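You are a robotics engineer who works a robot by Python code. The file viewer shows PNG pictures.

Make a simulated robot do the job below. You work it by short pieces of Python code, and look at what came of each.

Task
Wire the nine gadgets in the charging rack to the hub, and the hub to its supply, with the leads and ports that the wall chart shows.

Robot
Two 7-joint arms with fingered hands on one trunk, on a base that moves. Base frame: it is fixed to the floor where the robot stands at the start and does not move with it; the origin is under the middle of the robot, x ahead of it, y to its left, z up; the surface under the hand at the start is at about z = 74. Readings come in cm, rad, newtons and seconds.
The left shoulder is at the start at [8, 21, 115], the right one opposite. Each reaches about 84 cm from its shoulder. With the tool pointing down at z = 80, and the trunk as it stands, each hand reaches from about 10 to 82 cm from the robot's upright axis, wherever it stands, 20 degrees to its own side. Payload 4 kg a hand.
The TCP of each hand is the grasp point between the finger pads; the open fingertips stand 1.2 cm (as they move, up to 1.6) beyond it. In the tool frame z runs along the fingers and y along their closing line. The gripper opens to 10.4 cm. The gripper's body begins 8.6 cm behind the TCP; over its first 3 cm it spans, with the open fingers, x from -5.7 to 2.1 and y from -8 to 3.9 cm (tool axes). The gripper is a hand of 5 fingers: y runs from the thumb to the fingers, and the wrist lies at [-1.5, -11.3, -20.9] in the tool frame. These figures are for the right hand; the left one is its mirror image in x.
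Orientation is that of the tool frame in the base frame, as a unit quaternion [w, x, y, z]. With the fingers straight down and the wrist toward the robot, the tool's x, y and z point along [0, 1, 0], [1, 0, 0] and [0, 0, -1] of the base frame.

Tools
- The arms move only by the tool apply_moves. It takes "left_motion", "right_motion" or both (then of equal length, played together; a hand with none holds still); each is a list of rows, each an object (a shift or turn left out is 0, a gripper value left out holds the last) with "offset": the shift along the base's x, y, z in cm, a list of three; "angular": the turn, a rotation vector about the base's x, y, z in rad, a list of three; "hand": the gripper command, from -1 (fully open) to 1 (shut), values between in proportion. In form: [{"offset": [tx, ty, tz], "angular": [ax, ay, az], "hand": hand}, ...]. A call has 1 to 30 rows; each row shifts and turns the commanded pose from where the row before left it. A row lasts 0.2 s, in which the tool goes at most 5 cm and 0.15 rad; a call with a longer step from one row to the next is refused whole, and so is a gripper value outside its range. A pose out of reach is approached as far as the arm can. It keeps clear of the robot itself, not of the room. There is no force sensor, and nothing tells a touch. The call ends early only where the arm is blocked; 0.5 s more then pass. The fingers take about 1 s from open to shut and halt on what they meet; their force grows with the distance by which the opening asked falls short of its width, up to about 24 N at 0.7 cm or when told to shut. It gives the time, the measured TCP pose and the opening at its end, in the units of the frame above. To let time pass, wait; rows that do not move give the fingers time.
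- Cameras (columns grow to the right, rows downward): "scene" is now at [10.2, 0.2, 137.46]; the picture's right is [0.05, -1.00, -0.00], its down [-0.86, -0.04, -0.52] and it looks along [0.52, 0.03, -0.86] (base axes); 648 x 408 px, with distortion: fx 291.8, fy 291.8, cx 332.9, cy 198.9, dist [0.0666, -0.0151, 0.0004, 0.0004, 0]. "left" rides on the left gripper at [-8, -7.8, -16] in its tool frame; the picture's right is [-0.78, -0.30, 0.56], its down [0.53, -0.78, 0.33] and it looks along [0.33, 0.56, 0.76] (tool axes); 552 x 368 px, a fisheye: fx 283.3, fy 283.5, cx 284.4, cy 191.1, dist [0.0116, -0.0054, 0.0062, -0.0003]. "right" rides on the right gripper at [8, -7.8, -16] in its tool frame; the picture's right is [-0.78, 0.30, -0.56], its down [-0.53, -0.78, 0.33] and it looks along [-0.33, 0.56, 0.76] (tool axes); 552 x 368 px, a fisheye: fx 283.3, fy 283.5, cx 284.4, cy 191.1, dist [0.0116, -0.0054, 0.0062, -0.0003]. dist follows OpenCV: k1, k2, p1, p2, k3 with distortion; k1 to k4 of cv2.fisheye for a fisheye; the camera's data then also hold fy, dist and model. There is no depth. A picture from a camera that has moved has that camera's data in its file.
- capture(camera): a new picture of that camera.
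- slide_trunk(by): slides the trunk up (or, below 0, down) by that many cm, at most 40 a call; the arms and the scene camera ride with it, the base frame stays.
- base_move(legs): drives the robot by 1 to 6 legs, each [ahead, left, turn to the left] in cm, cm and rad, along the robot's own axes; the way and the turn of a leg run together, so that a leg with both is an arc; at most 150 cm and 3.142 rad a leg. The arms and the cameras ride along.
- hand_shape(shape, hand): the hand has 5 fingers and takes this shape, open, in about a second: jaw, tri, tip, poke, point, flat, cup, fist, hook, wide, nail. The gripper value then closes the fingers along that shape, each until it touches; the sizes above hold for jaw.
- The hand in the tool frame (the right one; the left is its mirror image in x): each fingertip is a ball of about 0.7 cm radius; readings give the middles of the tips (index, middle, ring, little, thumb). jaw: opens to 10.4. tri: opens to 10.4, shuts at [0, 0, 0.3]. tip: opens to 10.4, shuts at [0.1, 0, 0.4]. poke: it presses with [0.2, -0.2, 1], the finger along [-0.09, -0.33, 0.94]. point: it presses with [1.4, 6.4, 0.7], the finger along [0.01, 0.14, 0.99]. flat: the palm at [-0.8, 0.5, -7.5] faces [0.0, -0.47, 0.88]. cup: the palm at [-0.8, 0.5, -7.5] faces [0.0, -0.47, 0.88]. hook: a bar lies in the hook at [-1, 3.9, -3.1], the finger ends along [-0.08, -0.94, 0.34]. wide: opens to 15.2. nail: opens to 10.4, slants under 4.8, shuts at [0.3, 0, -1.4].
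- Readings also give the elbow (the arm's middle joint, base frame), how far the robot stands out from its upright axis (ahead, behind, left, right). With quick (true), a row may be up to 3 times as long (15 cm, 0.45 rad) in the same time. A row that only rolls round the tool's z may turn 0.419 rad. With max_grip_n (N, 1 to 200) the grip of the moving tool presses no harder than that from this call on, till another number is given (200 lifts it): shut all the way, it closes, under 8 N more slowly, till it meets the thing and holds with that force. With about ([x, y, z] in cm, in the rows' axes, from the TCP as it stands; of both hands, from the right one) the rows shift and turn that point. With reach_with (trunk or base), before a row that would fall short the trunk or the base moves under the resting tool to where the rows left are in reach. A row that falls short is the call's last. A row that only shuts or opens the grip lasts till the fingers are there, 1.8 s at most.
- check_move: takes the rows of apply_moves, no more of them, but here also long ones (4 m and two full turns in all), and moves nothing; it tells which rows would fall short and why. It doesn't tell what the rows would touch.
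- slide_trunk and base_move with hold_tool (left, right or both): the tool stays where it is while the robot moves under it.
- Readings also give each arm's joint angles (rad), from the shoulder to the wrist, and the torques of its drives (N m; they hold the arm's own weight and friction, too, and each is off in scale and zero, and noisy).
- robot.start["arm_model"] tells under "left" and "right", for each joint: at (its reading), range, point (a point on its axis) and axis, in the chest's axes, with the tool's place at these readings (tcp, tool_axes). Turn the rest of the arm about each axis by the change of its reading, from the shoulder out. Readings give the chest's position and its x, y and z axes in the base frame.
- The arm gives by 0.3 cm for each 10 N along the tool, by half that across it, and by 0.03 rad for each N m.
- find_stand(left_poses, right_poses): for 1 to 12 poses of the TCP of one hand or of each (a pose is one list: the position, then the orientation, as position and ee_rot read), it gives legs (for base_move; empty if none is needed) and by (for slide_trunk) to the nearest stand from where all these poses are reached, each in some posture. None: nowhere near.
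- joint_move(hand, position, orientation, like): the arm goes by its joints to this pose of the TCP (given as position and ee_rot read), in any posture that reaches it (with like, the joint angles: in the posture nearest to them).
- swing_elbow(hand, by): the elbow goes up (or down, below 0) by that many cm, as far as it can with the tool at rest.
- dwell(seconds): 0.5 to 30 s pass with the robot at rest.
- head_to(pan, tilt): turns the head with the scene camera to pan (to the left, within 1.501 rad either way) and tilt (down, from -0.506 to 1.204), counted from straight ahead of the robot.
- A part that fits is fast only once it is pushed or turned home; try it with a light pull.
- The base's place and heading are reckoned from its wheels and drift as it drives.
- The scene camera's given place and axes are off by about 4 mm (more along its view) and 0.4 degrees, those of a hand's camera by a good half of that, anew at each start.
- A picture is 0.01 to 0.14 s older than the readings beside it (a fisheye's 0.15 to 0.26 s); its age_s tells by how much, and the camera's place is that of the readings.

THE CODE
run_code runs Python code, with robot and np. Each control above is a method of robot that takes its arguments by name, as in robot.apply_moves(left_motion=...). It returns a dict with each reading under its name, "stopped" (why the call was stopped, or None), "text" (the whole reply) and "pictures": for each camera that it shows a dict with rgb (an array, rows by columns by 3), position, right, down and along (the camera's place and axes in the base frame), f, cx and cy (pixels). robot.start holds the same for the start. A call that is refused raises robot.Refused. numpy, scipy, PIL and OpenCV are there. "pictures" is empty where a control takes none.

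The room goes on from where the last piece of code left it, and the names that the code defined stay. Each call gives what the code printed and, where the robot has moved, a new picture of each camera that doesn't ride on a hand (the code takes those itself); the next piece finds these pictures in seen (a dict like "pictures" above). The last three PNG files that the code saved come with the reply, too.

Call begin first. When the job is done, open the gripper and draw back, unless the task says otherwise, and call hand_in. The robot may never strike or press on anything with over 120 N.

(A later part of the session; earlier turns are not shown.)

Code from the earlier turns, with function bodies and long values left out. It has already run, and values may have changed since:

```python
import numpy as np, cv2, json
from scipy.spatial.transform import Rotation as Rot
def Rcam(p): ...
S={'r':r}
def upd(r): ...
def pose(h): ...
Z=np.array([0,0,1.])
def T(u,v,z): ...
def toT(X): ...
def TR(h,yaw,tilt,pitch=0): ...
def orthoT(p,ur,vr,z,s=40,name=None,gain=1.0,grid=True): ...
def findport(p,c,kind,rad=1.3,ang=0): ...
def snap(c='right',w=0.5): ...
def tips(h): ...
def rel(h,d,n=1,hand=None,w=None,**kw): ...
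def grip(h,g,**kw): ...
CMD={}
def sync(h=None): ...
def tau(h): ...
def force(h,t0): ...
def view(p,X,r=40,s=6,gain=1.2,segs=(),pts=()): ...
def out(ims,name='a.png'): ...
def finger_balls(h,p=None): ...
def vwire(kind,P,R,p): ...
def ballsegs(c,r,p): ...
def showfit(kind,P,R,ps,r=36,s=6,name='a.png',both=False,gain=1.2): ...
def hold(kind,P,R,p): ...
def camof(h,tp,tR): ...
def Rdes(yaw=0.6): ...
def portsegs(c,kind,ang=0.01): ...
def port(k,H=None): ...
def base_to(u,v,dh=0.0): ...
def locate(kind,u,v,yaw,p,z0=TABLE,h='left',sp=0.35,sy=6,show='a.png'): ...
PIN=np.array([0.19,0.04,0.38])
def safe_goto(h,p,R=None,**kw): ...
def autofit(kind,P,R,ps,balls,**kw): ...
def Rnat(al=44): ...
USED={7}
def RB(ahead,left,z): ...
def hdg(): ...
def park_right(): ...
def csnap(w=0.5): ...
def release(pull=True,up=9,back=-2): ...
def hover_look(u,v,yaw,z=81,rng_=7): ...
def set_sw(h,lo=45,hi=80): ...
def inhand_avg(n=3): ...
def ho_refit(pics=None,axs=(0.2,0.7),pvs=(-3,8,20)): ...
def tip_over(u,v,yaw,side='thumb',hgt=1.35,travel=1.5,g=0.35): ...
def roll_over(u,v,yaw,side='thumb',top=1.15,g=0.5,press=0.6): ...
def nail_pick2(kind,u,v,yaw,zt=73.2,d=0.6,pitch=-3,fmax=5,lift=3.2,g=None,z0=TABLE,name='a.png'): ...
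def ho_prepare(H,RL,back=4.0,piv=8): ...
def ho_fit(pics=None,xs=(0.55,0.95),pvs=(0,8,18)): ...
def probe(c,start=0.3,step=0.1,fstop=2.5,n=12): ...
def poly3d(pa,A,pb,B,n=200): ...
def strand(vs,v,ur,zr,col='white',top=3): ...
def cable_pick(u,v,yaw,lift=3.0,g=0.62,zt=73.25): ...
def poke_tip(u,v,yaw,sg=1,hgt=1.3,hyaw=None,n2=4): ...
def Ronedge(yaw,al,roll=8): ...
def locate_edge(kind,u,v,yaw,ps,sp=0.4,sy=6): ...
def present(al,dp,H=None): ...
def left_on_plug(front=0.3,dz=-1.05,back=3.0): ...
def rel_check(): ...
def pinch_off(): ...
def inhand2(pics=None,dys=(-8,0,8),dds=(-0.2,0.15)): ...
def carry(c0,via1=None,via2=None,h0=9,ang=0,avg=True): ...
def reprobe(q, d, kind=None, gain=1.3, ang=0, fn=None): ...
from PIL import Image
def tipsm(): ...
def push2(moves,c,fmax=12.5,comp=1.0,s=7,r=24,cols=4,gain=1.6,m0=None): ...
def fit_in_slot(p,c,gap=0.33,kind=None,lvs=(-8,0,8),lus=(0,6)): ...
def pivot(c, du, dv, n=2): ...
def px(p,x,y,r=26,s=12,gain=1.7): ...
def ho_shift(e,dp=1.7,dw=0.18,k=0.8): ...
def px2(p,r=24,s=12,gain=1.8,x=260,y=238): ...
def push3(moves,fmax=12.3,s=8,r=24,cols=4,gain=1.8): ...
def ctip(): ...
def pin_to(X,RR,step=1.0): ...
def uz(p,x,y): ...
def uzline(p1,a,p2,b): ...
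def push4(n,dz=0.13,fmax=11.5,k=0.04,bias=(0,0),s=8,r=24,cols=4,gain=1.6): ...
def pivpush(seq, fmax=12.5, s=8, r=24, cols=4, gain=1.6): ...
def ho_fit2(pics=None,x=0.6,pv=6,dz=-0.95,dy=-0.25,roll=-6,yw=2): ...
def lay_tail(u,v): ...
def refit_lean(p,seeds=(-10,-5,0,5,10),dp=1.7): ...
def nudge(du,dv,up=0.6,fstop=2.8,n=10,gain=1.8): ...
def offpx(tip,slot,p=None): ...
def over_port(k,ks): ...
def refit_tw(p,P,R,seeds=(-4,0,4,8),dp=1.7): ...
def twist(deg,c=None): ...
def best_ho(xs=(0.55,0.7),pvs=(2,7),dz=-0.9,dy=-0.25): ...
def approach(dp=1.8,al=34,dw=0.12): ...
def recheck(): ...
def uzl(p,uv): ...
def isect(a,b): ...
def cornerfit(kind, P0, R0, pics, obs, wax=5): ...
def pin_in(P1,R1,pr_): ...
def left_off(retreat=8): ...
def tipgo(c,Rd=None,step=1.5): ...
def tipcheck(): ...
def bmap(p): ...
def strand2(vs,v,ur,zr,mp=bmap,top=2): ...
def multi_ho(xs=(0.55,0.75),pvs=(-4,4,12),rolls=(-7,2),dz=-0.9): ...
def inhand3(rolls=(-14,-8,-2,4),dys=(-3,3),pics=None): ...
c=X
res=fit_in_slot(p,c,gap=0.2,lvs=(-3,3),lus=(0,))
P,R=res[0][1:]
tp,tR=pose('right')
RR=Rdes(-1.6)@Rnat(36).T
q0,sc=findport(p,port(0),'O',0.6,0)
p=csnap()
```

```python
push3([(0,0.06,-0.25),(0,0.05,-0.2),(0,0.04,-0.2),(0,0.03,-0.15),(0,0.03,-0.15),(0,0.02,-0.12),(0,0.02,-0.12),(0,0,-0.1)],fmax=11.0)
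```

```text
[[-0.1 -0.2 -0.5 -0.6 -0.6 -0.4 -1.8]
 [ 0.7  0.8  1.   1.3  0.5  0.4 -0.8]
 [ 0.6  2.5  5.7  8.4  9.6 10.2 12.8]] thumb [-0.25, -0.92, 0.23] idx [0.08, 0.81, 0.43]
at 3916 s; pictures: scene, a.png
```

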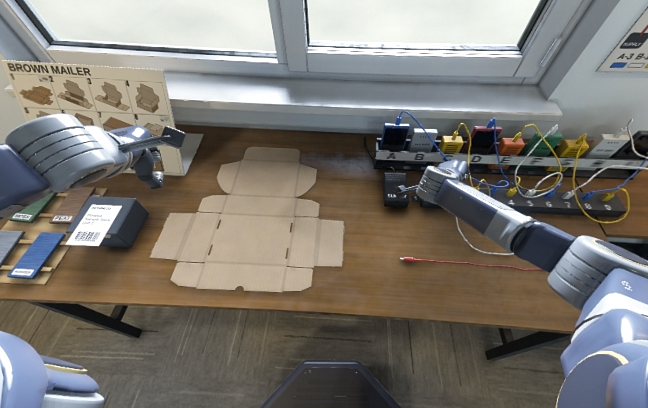

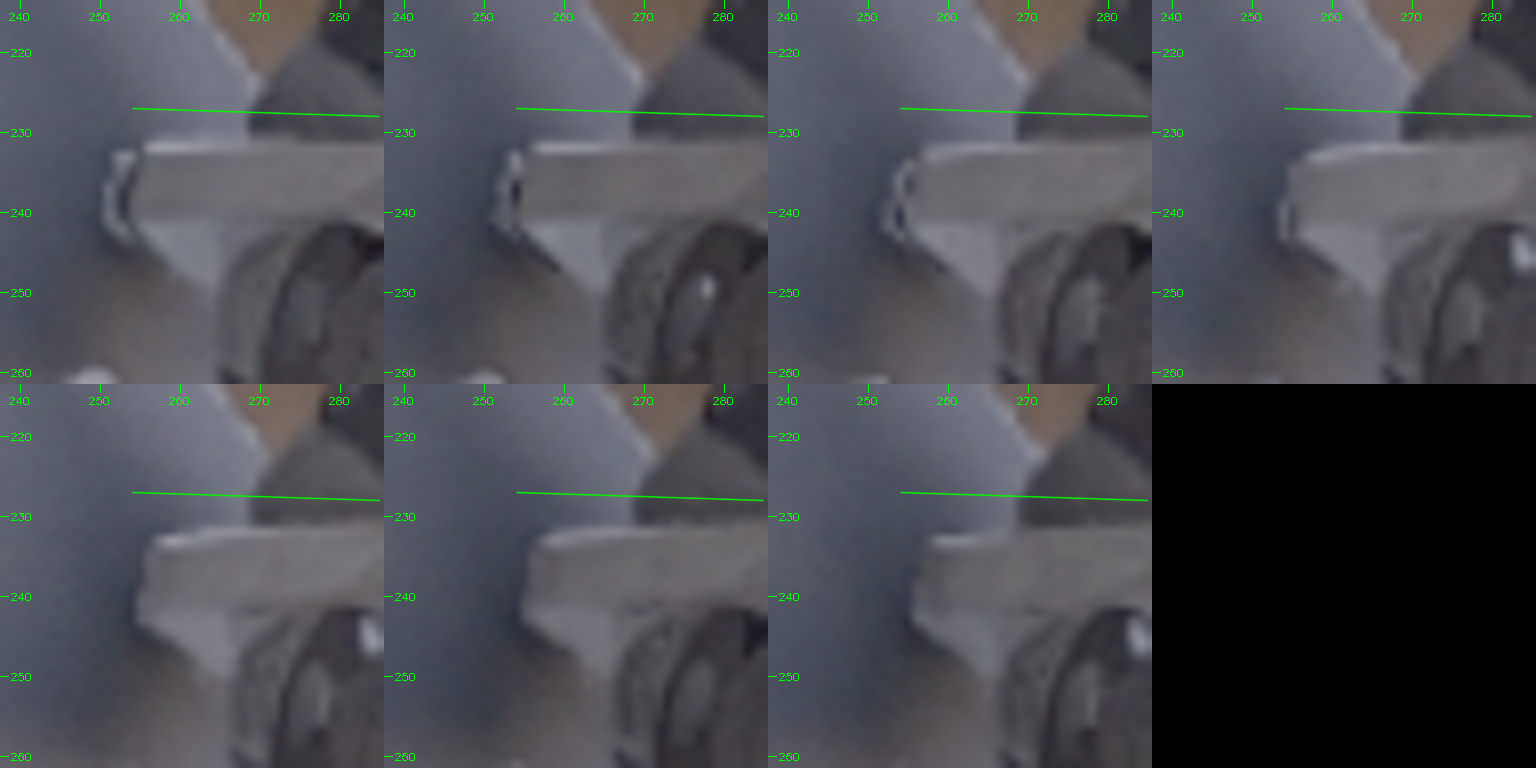

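```python
pivpush([(-1.0,-0.3,0.0),(-1.0,-0.3,0.03),(-1.0,0,0.04),(-0.5,0,0.05)],fmax=13.8,gain=1.9,s=10,r=18)
```

```text
[[-1.  -1.2 -1.7  0.3]
 [-1.7 -0.1  0.7  0.2]
 [11.7 12.5 11.8 11.5]] thumb [-0.46, -0.82, 0.31] idx [0.08, 0.81, 0.43]
at 3920 s; pictures: scene, a.png
```

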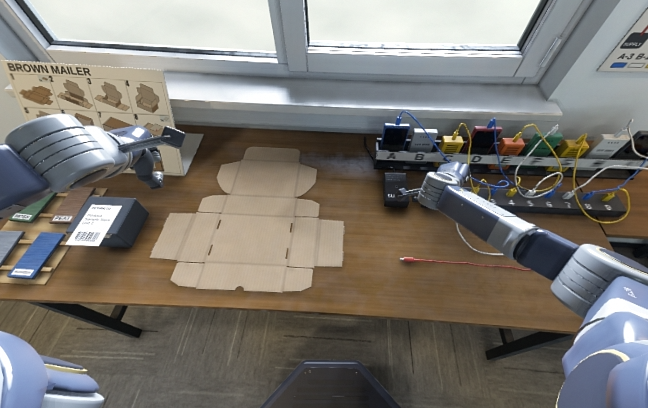

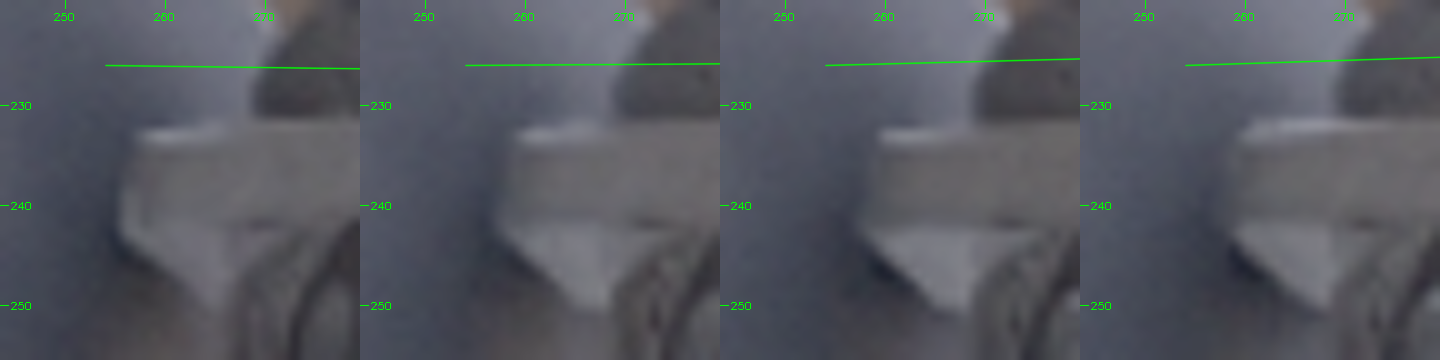

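```python
p=release(pull=True,up=6,back=-2); USED.add(1)
Image.fromarray(p['rgb']).resize((828,552),Image.LANCZOS).save('b.png')
```

```text
pull [7.6, 5.8, 2.8, -0.4, -3.7]
at 3931 s; pictures: scene, a.png, b.png
```

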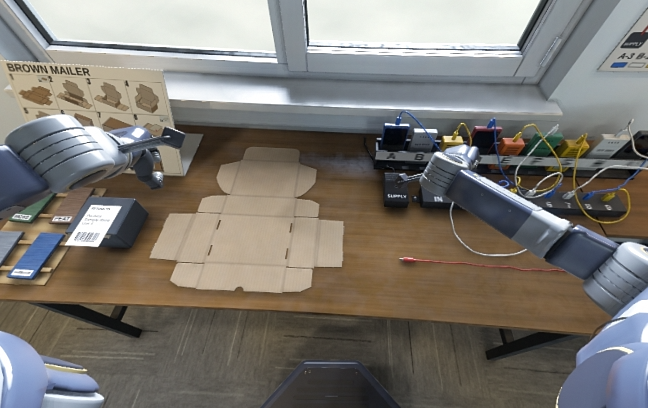

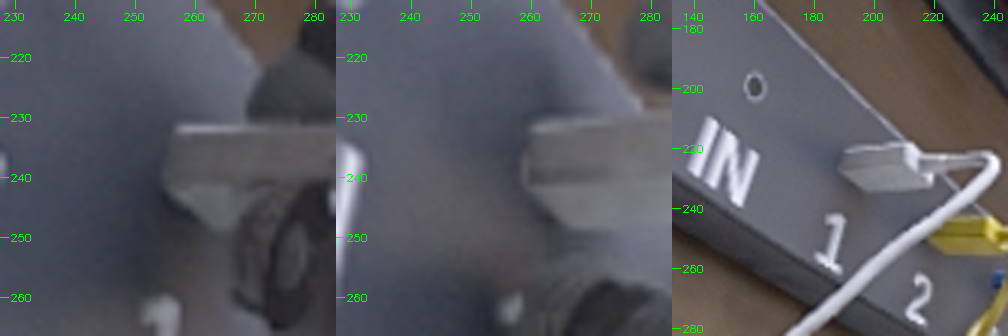

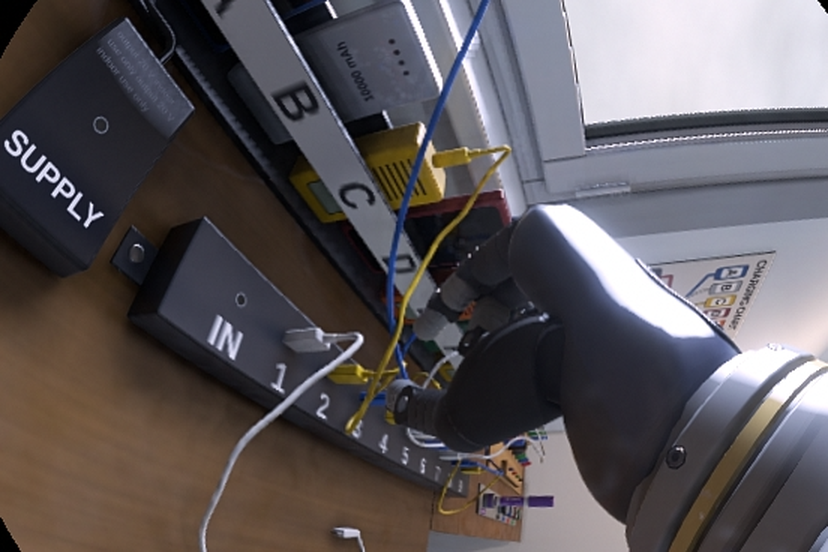

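```python
rel('right',(-5,0,8),4); park_right()
base_to(3,-24); safe_goto('right',RB(36,-34,106),TR('right',hdg()+5,-10,-20))
base_to(3,-50)
ps=snap('scene'); orthoT(ps,(38,66),(-62,-22),74.5,28,'a.png',gain=1.1)
```

```text
base (array([  2.82, -22.98]), np.float64(0.009137672084470638))
base (array([  3.15, -50.36]), np.float64(0.005137672084470635))
at 3941 s; pictures: scene, a.png
```

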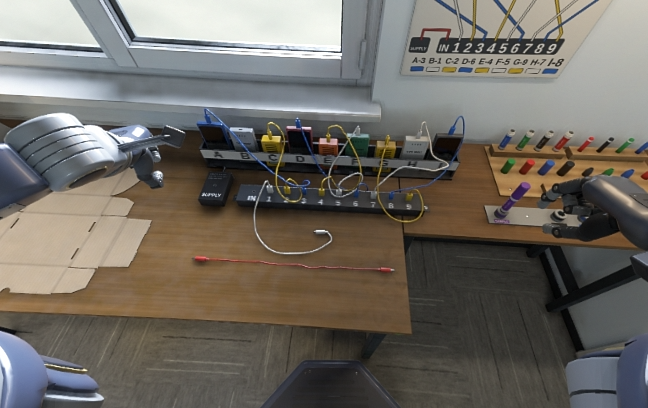

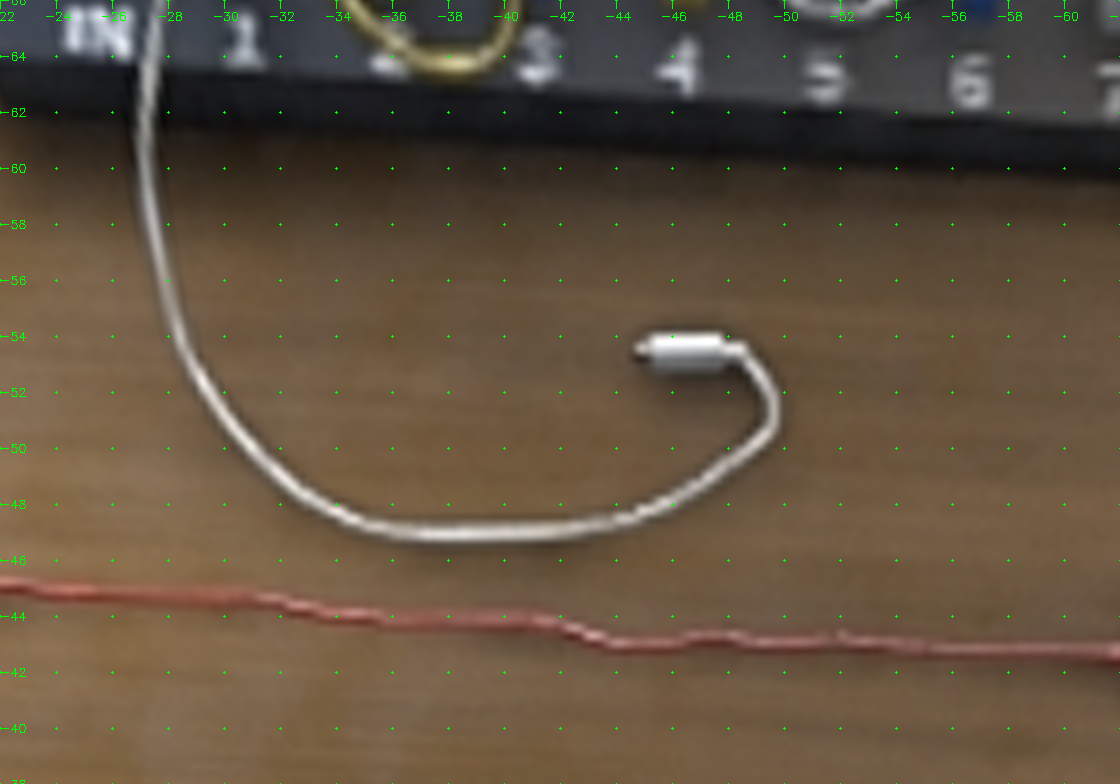

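```python
p=hover_look(52.8,-45.6,0); set_sw('left',45,70); p=snap('left')
out([view(p,T(52.8,-47,74.6),36,12,1.1)])
```

```text
left tcp [ 53.8  -42.42  80.85] q [ 0.56  1.1  -1.96  1.59  0.31 -1.09  1.53] elb [ 32.87 -13.32 110.28] sw 84 open 2.61
left tcp [ 53.9  -42.47  80.91] q [ 0.64  0.88 -1.77  1.6   0.19 -1.15  1.27] elb [ 28.56 -13.91 104.1 ] sw 65 open 2.61
at 3947 s; pictures: scene, b.png, a.png
```

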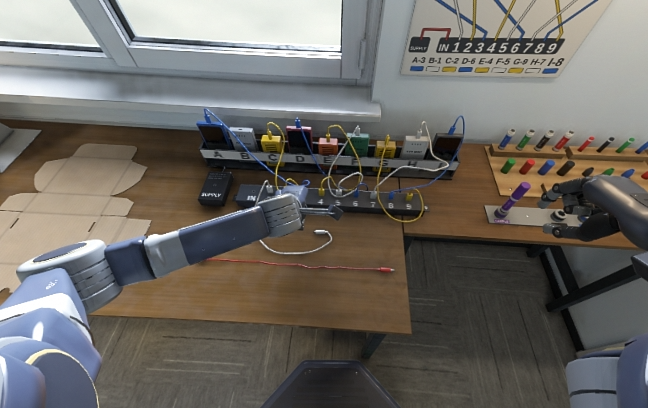

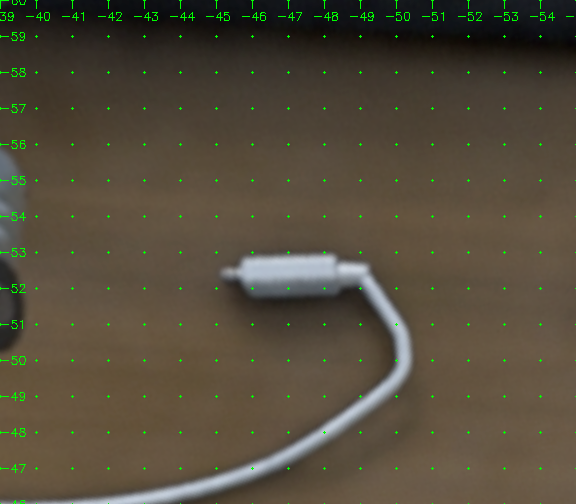

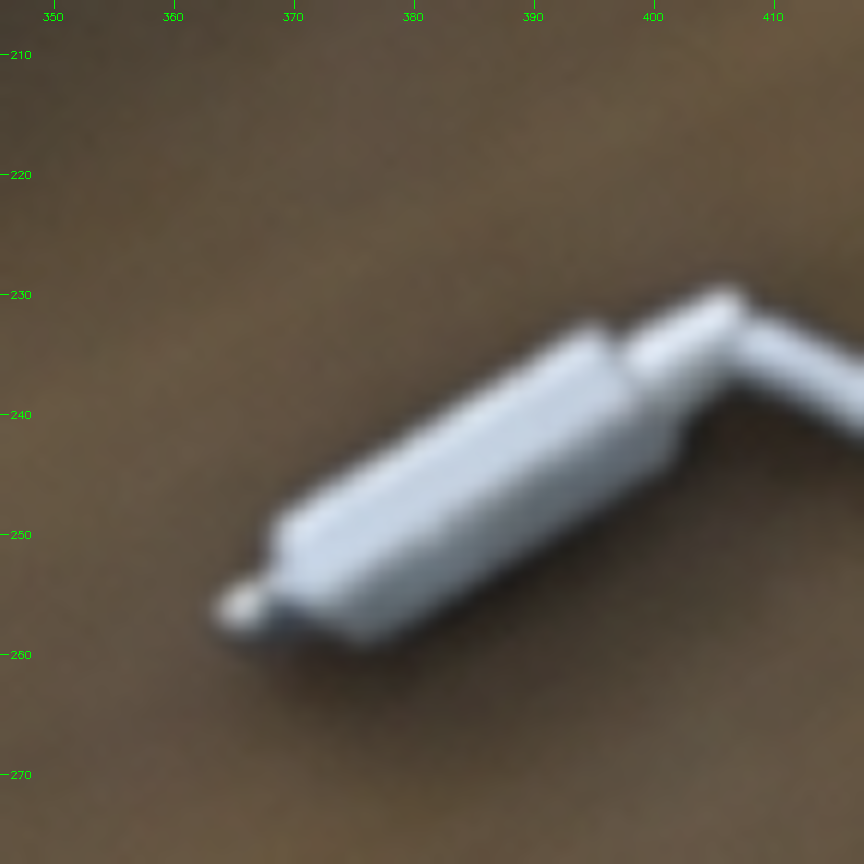

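```python
upd(robot.hand_shape(shape='poke',hand='left')); sync(); print(S['r']['left_fingertips'],S['r']['left_opening'])
R=TR('left',0,0,-15); f=np.array(S['r']['left_fingertips'])@R.T; print(toT(f-f[0]))
```

```text
[[-0.25, 0.44, 0.37], [0.91, -0.35, -4.1], [2.43, -0.64, -5.03], [3.78, -0.97, -5.57], [-0.97, 0.04, -3.73]] 0.02
[[ 0.    0.    0.  ]
 [-1.92  1.16  4.11]
 [-2.44  2.68  4.94]
 [-2.9   4.03  5.37]
 [-1.45 -0.72  3.86]]
at 3949 s; pictures: scene
```

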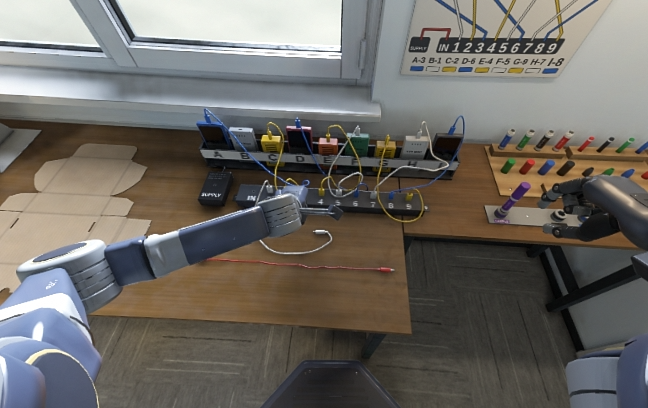

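```python
poke_tip(52.3,-47.1,0,sg=-1,hgt=1.45,n2=4)
```

```text
[ 53.11 -47.14  75.82]
[ 52.07 -47.07  75.65]
[ 50.76 -47.26  75.77]
at 3956 s; pictures: scene, a.png
```

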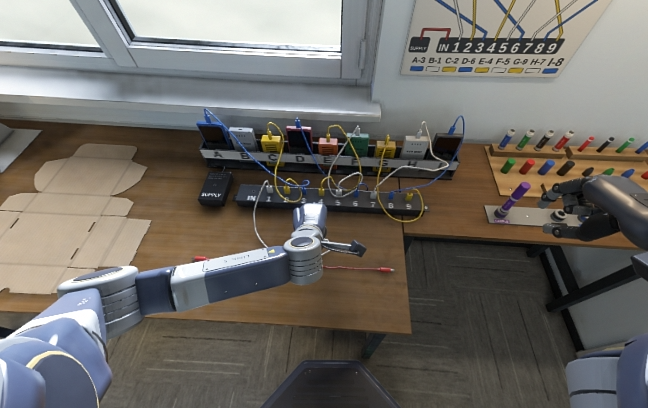

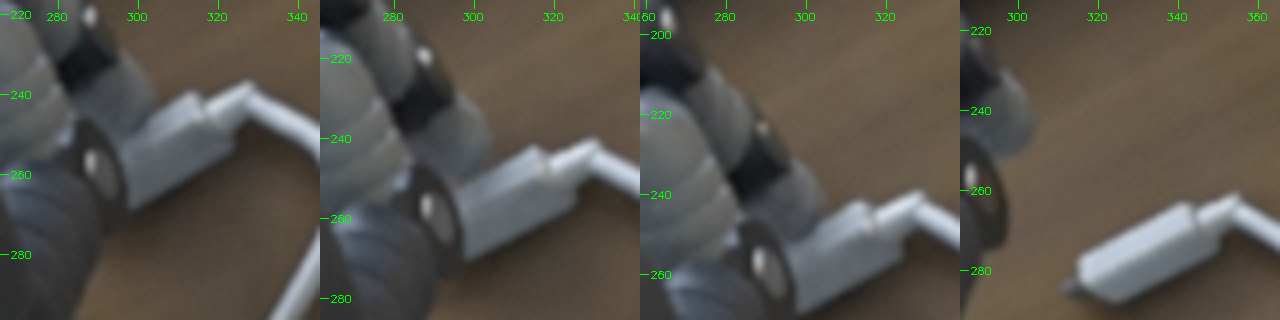

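```python
rel('left',(1,3,2),2); p=snap('left'); orthoT(p,(44,56),(-54,-40),75.3,50,'a.png',gain=1.1); print(toT(p['position']))
```

```text
[ 40.4  -51.81  95.13]
at 3958 s; pictures: scene, a.png
```

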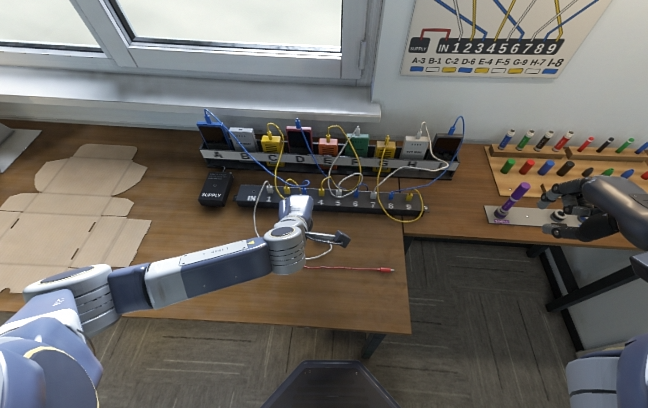

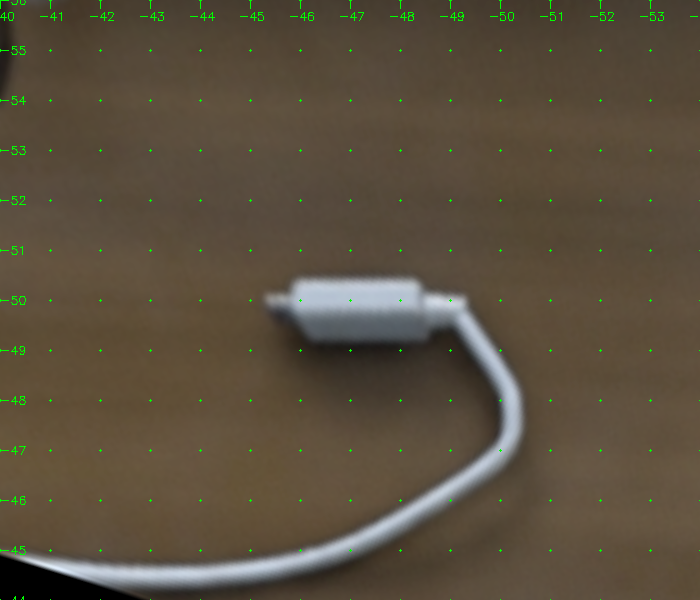

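```python
R=TR('left',0,0,-10); f=np.array(S['r']['left_fingertips'][0]); tgt=np.array([50.15,-47.1,76.9])
safe_goto('left',T(*tgt)+Z*1.5-R@f,R,step=1.5); safe_goto('left',T(*tgt)-R@f,R,step=0.6); upd(robot.dwell(seconds=0.5))
p=snap('left'); print(tips('left')[0], toT(CMD['left'][0]+R@f), S['r']['left_fingertips'][0])
ft=T(*tips('left')[0]); out([view(p,T(50.1,-47.1,75.3),36,10,1.2,segs=[(ballsegs(ft,0.7,p),(0,255,0))],pts=[(T(50.1,-47.1,75.3)[None],(255,0,0))])])
```

```text
[ 50.19 -47.21  76.87] [ 50.16 -47.16  76.88] [-0.22, 0.0, 0.29]
at 3961 s; pictures: scene, a.png
```

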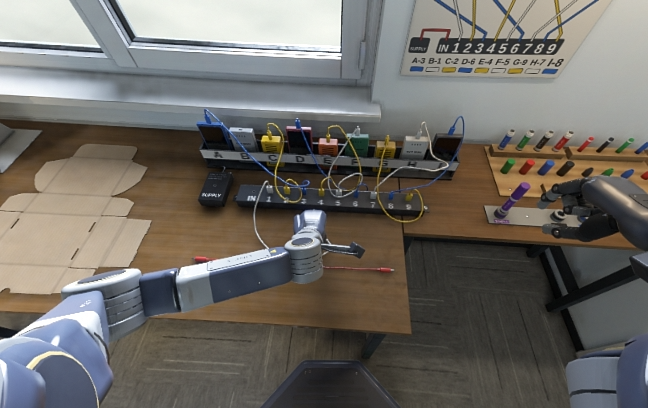

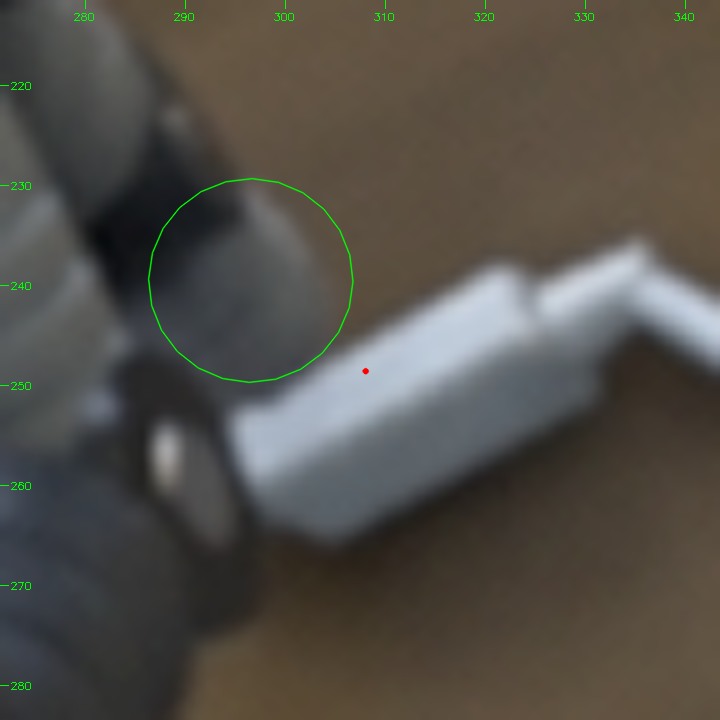

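```python
rel('left',(-0.1,0,-0.4)); upd(robot.dwell(seconds=0.5)); t0=tau('left'); log=[]
for i in range(8):
    rel('left',(0,0,-0.15)); upd(robot.dwell(seconds=0.5)); f_=force('left',t0); log.append(round(float(f_[2]),1))
    if f_[2]>2.0: break
print(log,tips('left')[0]); ims=[snap('left')]
for dz in (0,-0.03,-0.08,-0.12,-0.14,-0.1):
    rel('left',(-0.25,0,dz)); ims.append(snap('left')); print(np.round(force('left',t0),1),tips('left')[0])
rel('left',(0,0,3),4); ims.append(snap('left'))
a=[view(q,T(49.7,-47.3,74.7),30,6,1.2) for q in ims]; out([a[:4],a[4:]])
```

```text
[-1.0, -1.0, -0.4, 0.3, 1.3, 1.9, 7.3] [ 50.05 -47.1   75.77]
[0.9 0.5 9.4] [ 49.63 -47.18  75.91]
[1.3 0.7 7.6] [ 49.94 -47.04  75.73]
[-0.3  0.7 -0.4] [ 48.8  -47.18  75.57]
[-1.4 -0.3  4.9] [ 48.99 -47.17  75.3 ]
[-1.   0.   7.2] [ 49.08 -47.1   75.51]
[ 0.   0.1 -1.2] [ 48.55 -47.37  75.  ]
at 3980 s; pictures: scene, a.png
```

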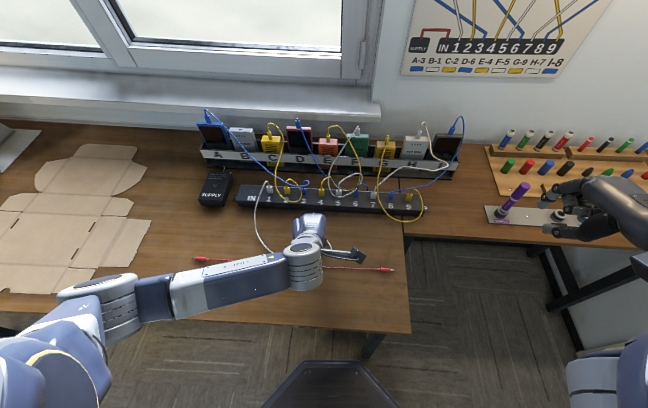

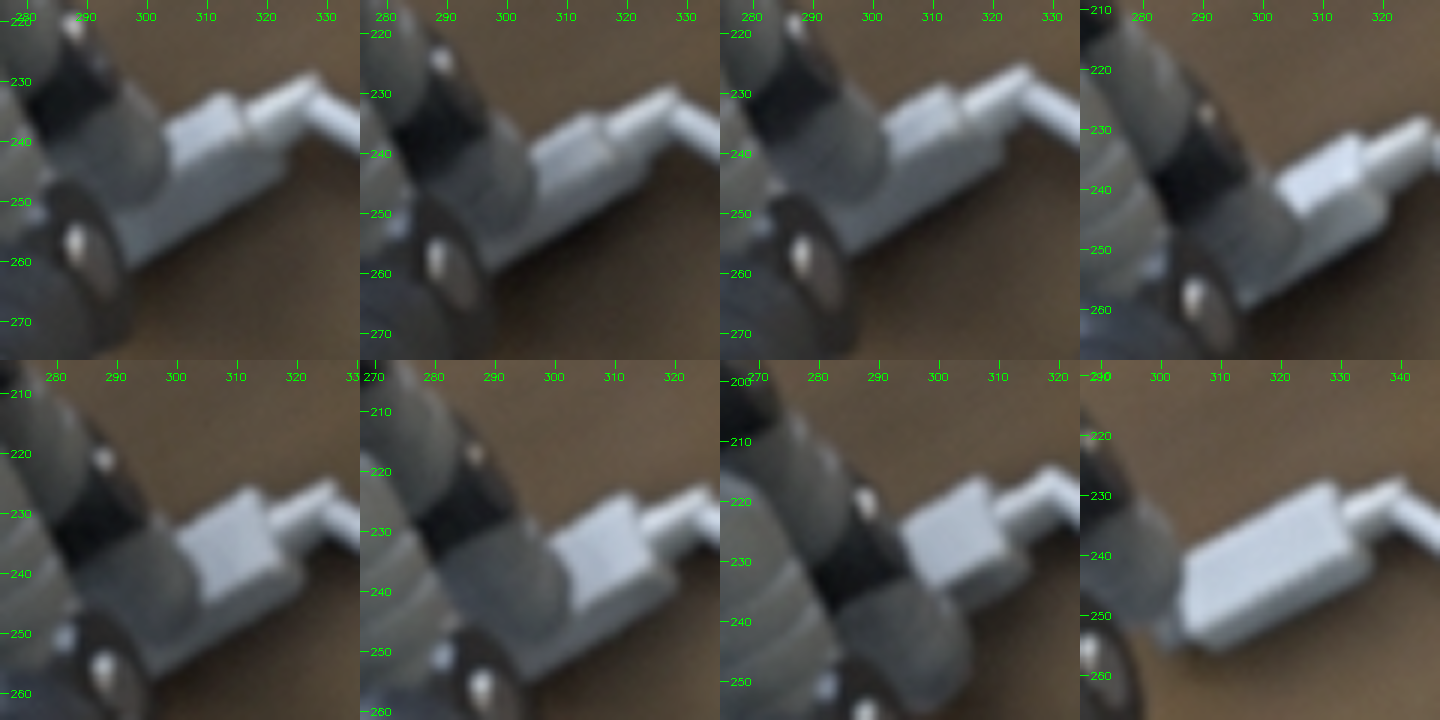

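```python
rel('left',(0,2,4),3); upd(robot.hand_shape(shape='nail',hand='left')); sync(); grip('left',0.55,max_grip_n=200)
p=hover_look(49.6,-45.9,0); set_sw('left',45,70); p=snap('left'); L=locate('C',49.6,-45.9,0,p,show='a.png')
```

```text
left tcp [ 50.83 -42.85  81.19] q [ 0.7   0.82 -1.82  1.7   0.12 -1.22  1.28] elb [ 26.58 -13.79 103.13] sw 61 open 2.4
left tcp [ 50.82 -42.85  81.17] q [ 0.7   0.82 -1.82  1.7   0.11 -1.22  1.28] elb [ 26.4  -13.47 102.86] sw 61 open 2.4
plug at [ 49.81 -46.02  74.47] yaw -2.3 score 33.0
at 3986 s; pictures: scene, b.png, a.png
```

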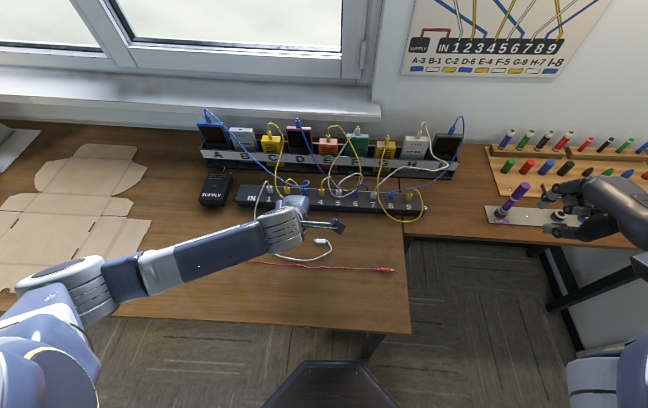

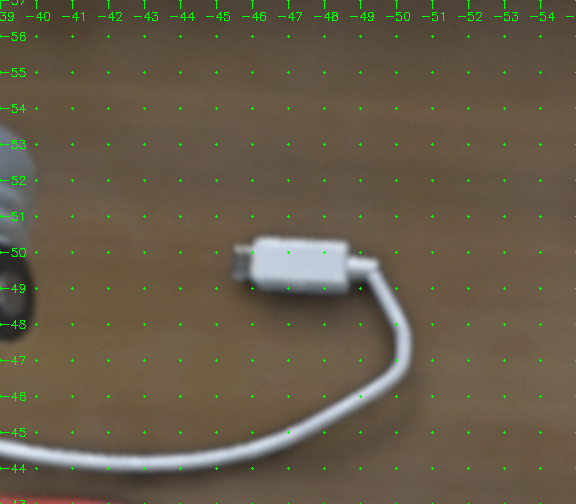

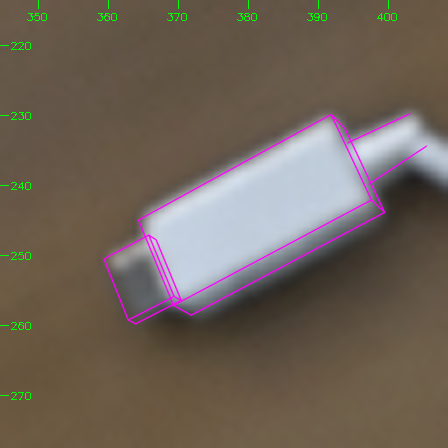

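```python
nail_pick2('C',*L,d=0.75)
```

```text
plug at [ 49.58 -46.2   74.47] yaw -2.7 score 20.7
corr [-0.24 -0.18] touch: lag 0.03 0.10 [-1.17  0.18  4.56] [74.84 74.68]
grip 0.94
lifted, opening 0.87
at 3994 s; pictures: scene, a.png
```

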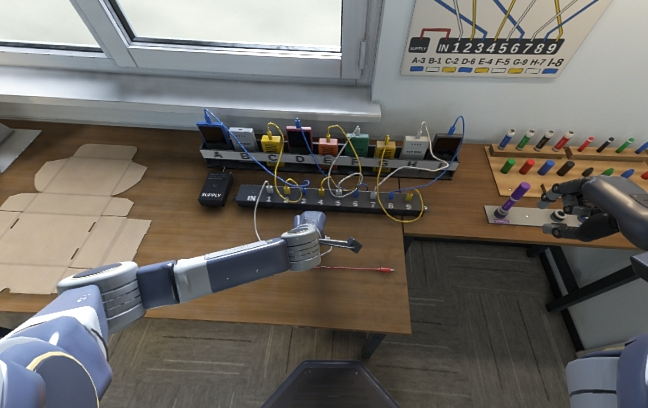

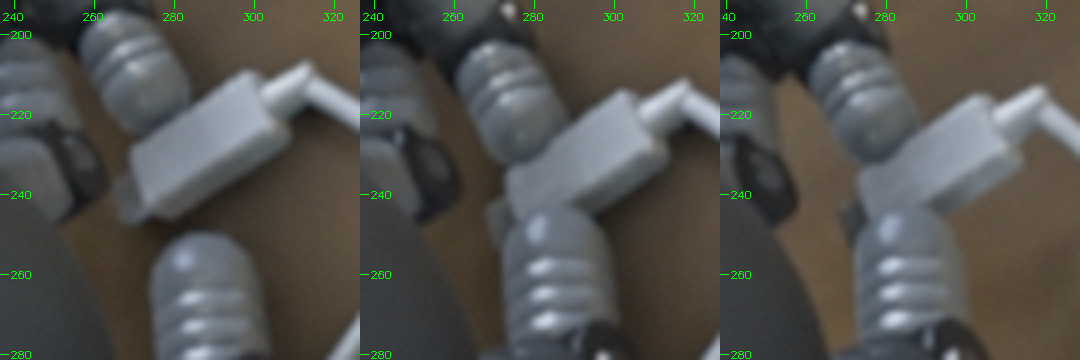

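```python
rel('left',(1,0,7),5); park_right()
ho_prepare(T(52,-46,88),TR('left',hdg()-18,-10,-35))
multi_ho(xs=(0.5,0.7),pvs=(-3,5,13),rolls=(-8,0),dz=-0.95)
```

```text
left tcp [ 52.01 -45.65  87.86] q [ 1.14  0.73 -2.14  1.83 -0.67 -0.66  1.62] elb [ 18.12  -9.97 101.32] sw 57 open 0.72
right tcp [ 52.96 -50.07  90.31] q [ 0.53  1.   -1.34  1.28  1.41 -1.26  1.43] elb [ 31.84 -85.72 106.41] sw 60 open 2.67
score 21.7 in left tool [ 0.47 -0.22 -1.19] rot [-9.98 16.93 -0.33] ax -0.39 open 0.73
a [0.11 0.99 0.05]
right {'lit': [52, -56, 87], 'litk': [54, -60, 89], 'idxk': [59, -55, 91], 'thb': [55, -53, 96], 'wrist': [52, -65, 107], 'cam': [60, -57, 108]}
score 22.8 in left tool [ 0.46 -0.26 -0.99] rot [-0.16  5.13  0.88] ax -0.39
score 22.2 in left tool [ 0.43 -0.31 -0.91] rot [ 0.2  15.94  2.  ] ax -0.31
score 22.2 in left tool [ 0.68 -0.25 -0.98] rot [-0.66  4.82  1.33] ax -0.24
score 22.0 in left tool [ 0.46 -0.26 -0.98] rot [-7.36  5.73  1.23] ax -0.38
at 4006 s; pictures: scene, a.png
```

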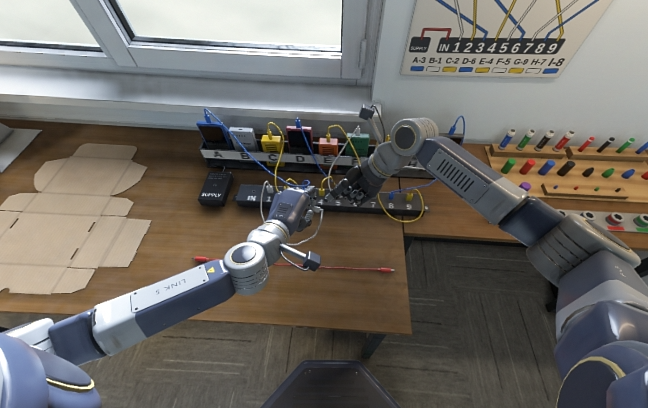

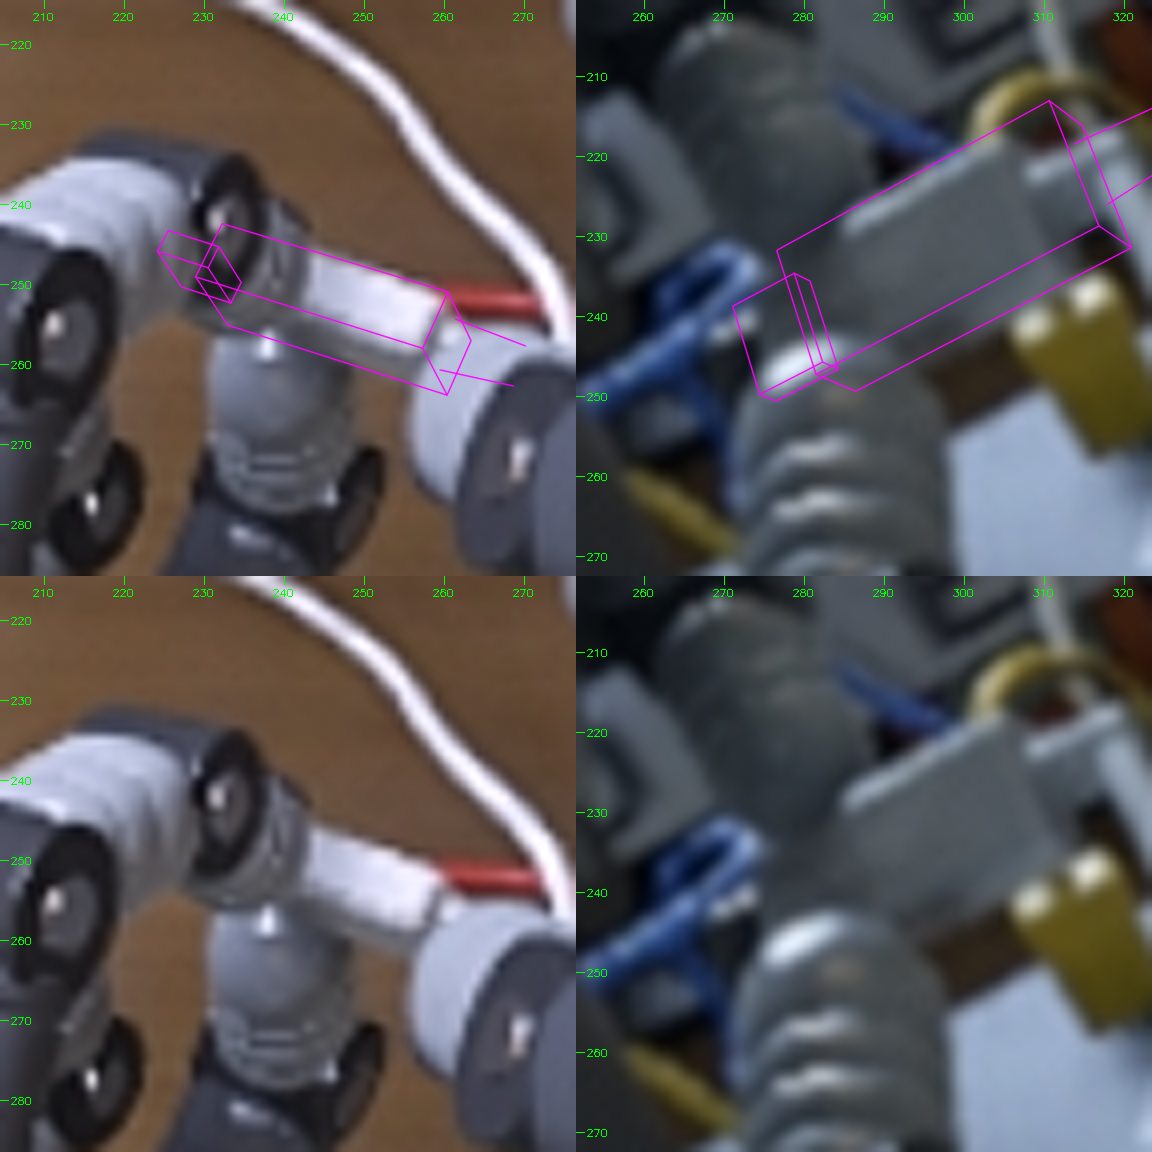

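```python
P,R=cornerfit('C',*S['ho'],S['pics'],[(1,(-2.6,1,-1),(305,217)),(1,(-1.0,1,-1),(285.5,227)),(1,(-2.6,-1,1),(315,234.5)),(0,(-2.6,1,1),(260.2,250.8)),(0,(-2.6,1,-1),(257.3,258.2)),(0,(-1.0,1,1),(243,245.3))],wax=8)
balls=finger_balls('left')+finger_balls('right')
P,R=autofit('C',P,R,list(S['pics']),balls,sp=(0.06,0.04,0.04),sr=(4,1.5,1.5),pivot=(-1.8,0,0),N=400,quiet=True,sax=0.06,rounds=((0.8,1.0),(0.8,0.5)))
pl_=S['pics'][1]; c_=camof('left',np.zeros(3),np.eye(3)); RLm=Rcam(pl_)@Rcam(c_).T; pL=pl_['position']-RLm@c_['position']
print(S['score'],'in left tool',(P-pL)@RLm,'rot',np.degrees(Rot.from_matrix(RLm.T@R).as_rotvec()),S['ax'])
S['ho']=(P,R); showfit('C',P,R,list(S['pics']),r=36,s=8,gain=1.0)
```

```text
res [ 0.7 -0.8 -0.5  0.3  0.4  0.5  0.1  0.5 -0.6 -0.2 -0.2 -0.4  0.1 -0.1  0.1  1.1]
in left tool [ 0.53 -0.2  -0.92] rot [3.8  2.64 3.1 ] ax -0.08
21.786813796400317 in left tool [ 0.61 -0.2  -0.91] rot [0.85 2.63 2.84] -0.18988264966559792
at 4006 s; pictures: a.png
```

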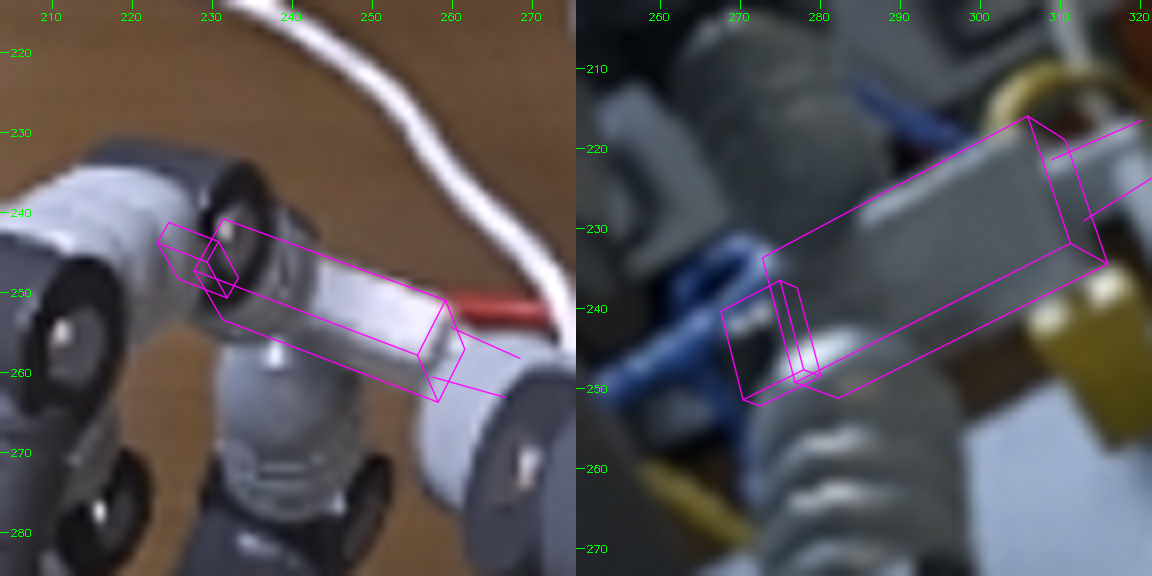

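```python
Pc,Rc=S['ho']; e=approach(dp=1.8,al=32,dw=0.12); print(S['r']['left_opening']); Image.open('a.png').save('c.png'); tipcheck()
```

```text
left opening 0.73
score 23.8 ax -0.31 PIN in plug frame [-1.89  0.25  0.03] axis vs natural [ 0.97 -0.23 -0.03]
0.73
thumb in plug frame [-1.79  0.34 -2.06] index [-2.17 -0.12  2.06]
at 4010 s; pictures: scene, b.png, c.png, a.png
```

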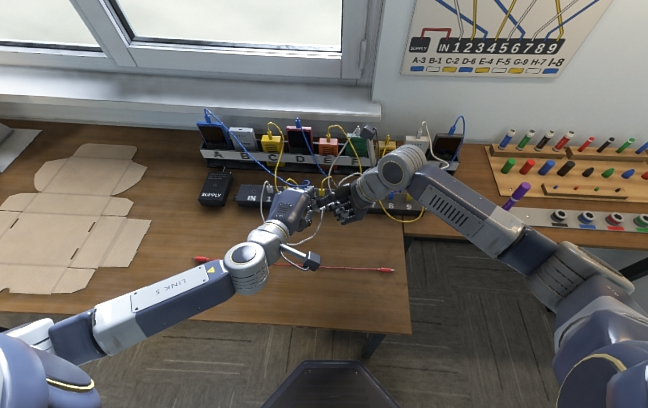

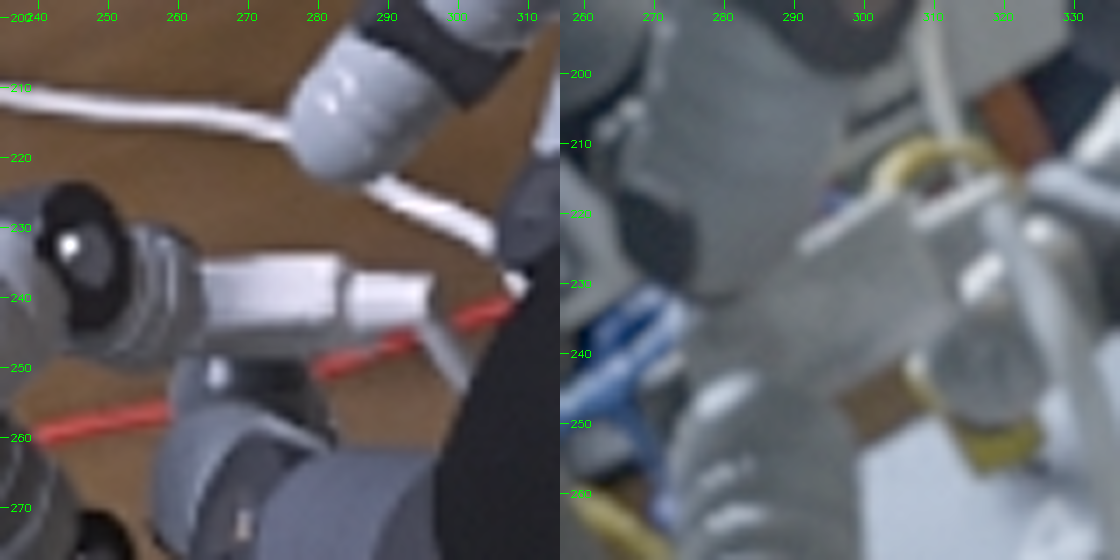

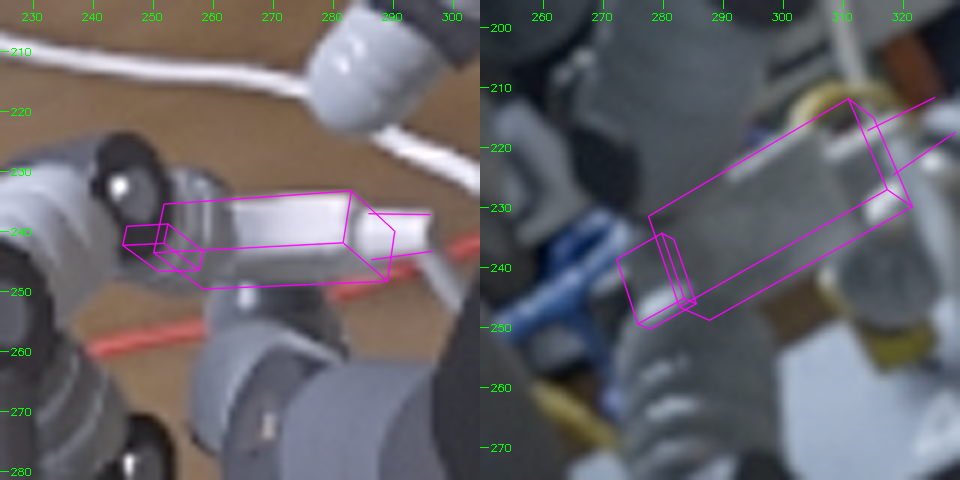

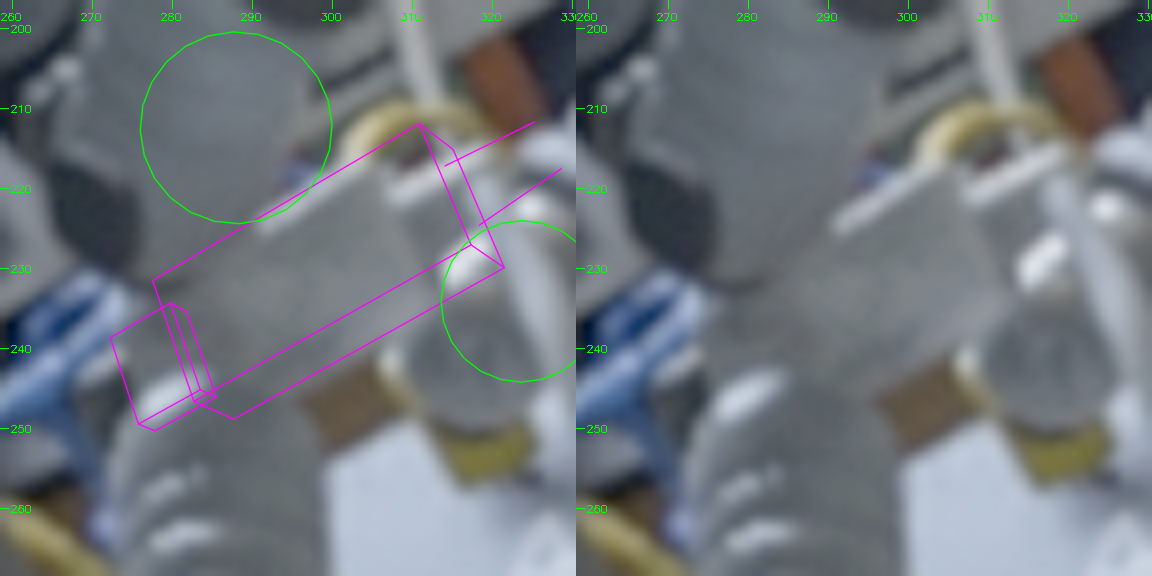

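```python
ho_shift(e,dp=1.66,dw=0.17)
a0,b0=snap('right'),snap('left',0)
print('right grip',grip('right',1.0,max_grip_n=8),S['r']['right_fingertips'][0],S['r']['right_fingertips'][4],S['r']['left_opening'])
a,b=snap('right'),snap('left',0); out([[px(a0,275,238,40,6,1.1),px(b0,297,230,40,6,1.6)],[px(a,275,238,40,6,1.1),px(b,297,230,40,6,1.6)]],'b.png')
```

```text
right grip 0.29 [0.08, 0.65, 0.44] [-0.03, -0.96, 0.32] 0.73
at 4013 s; pictures: scene, b.png
```

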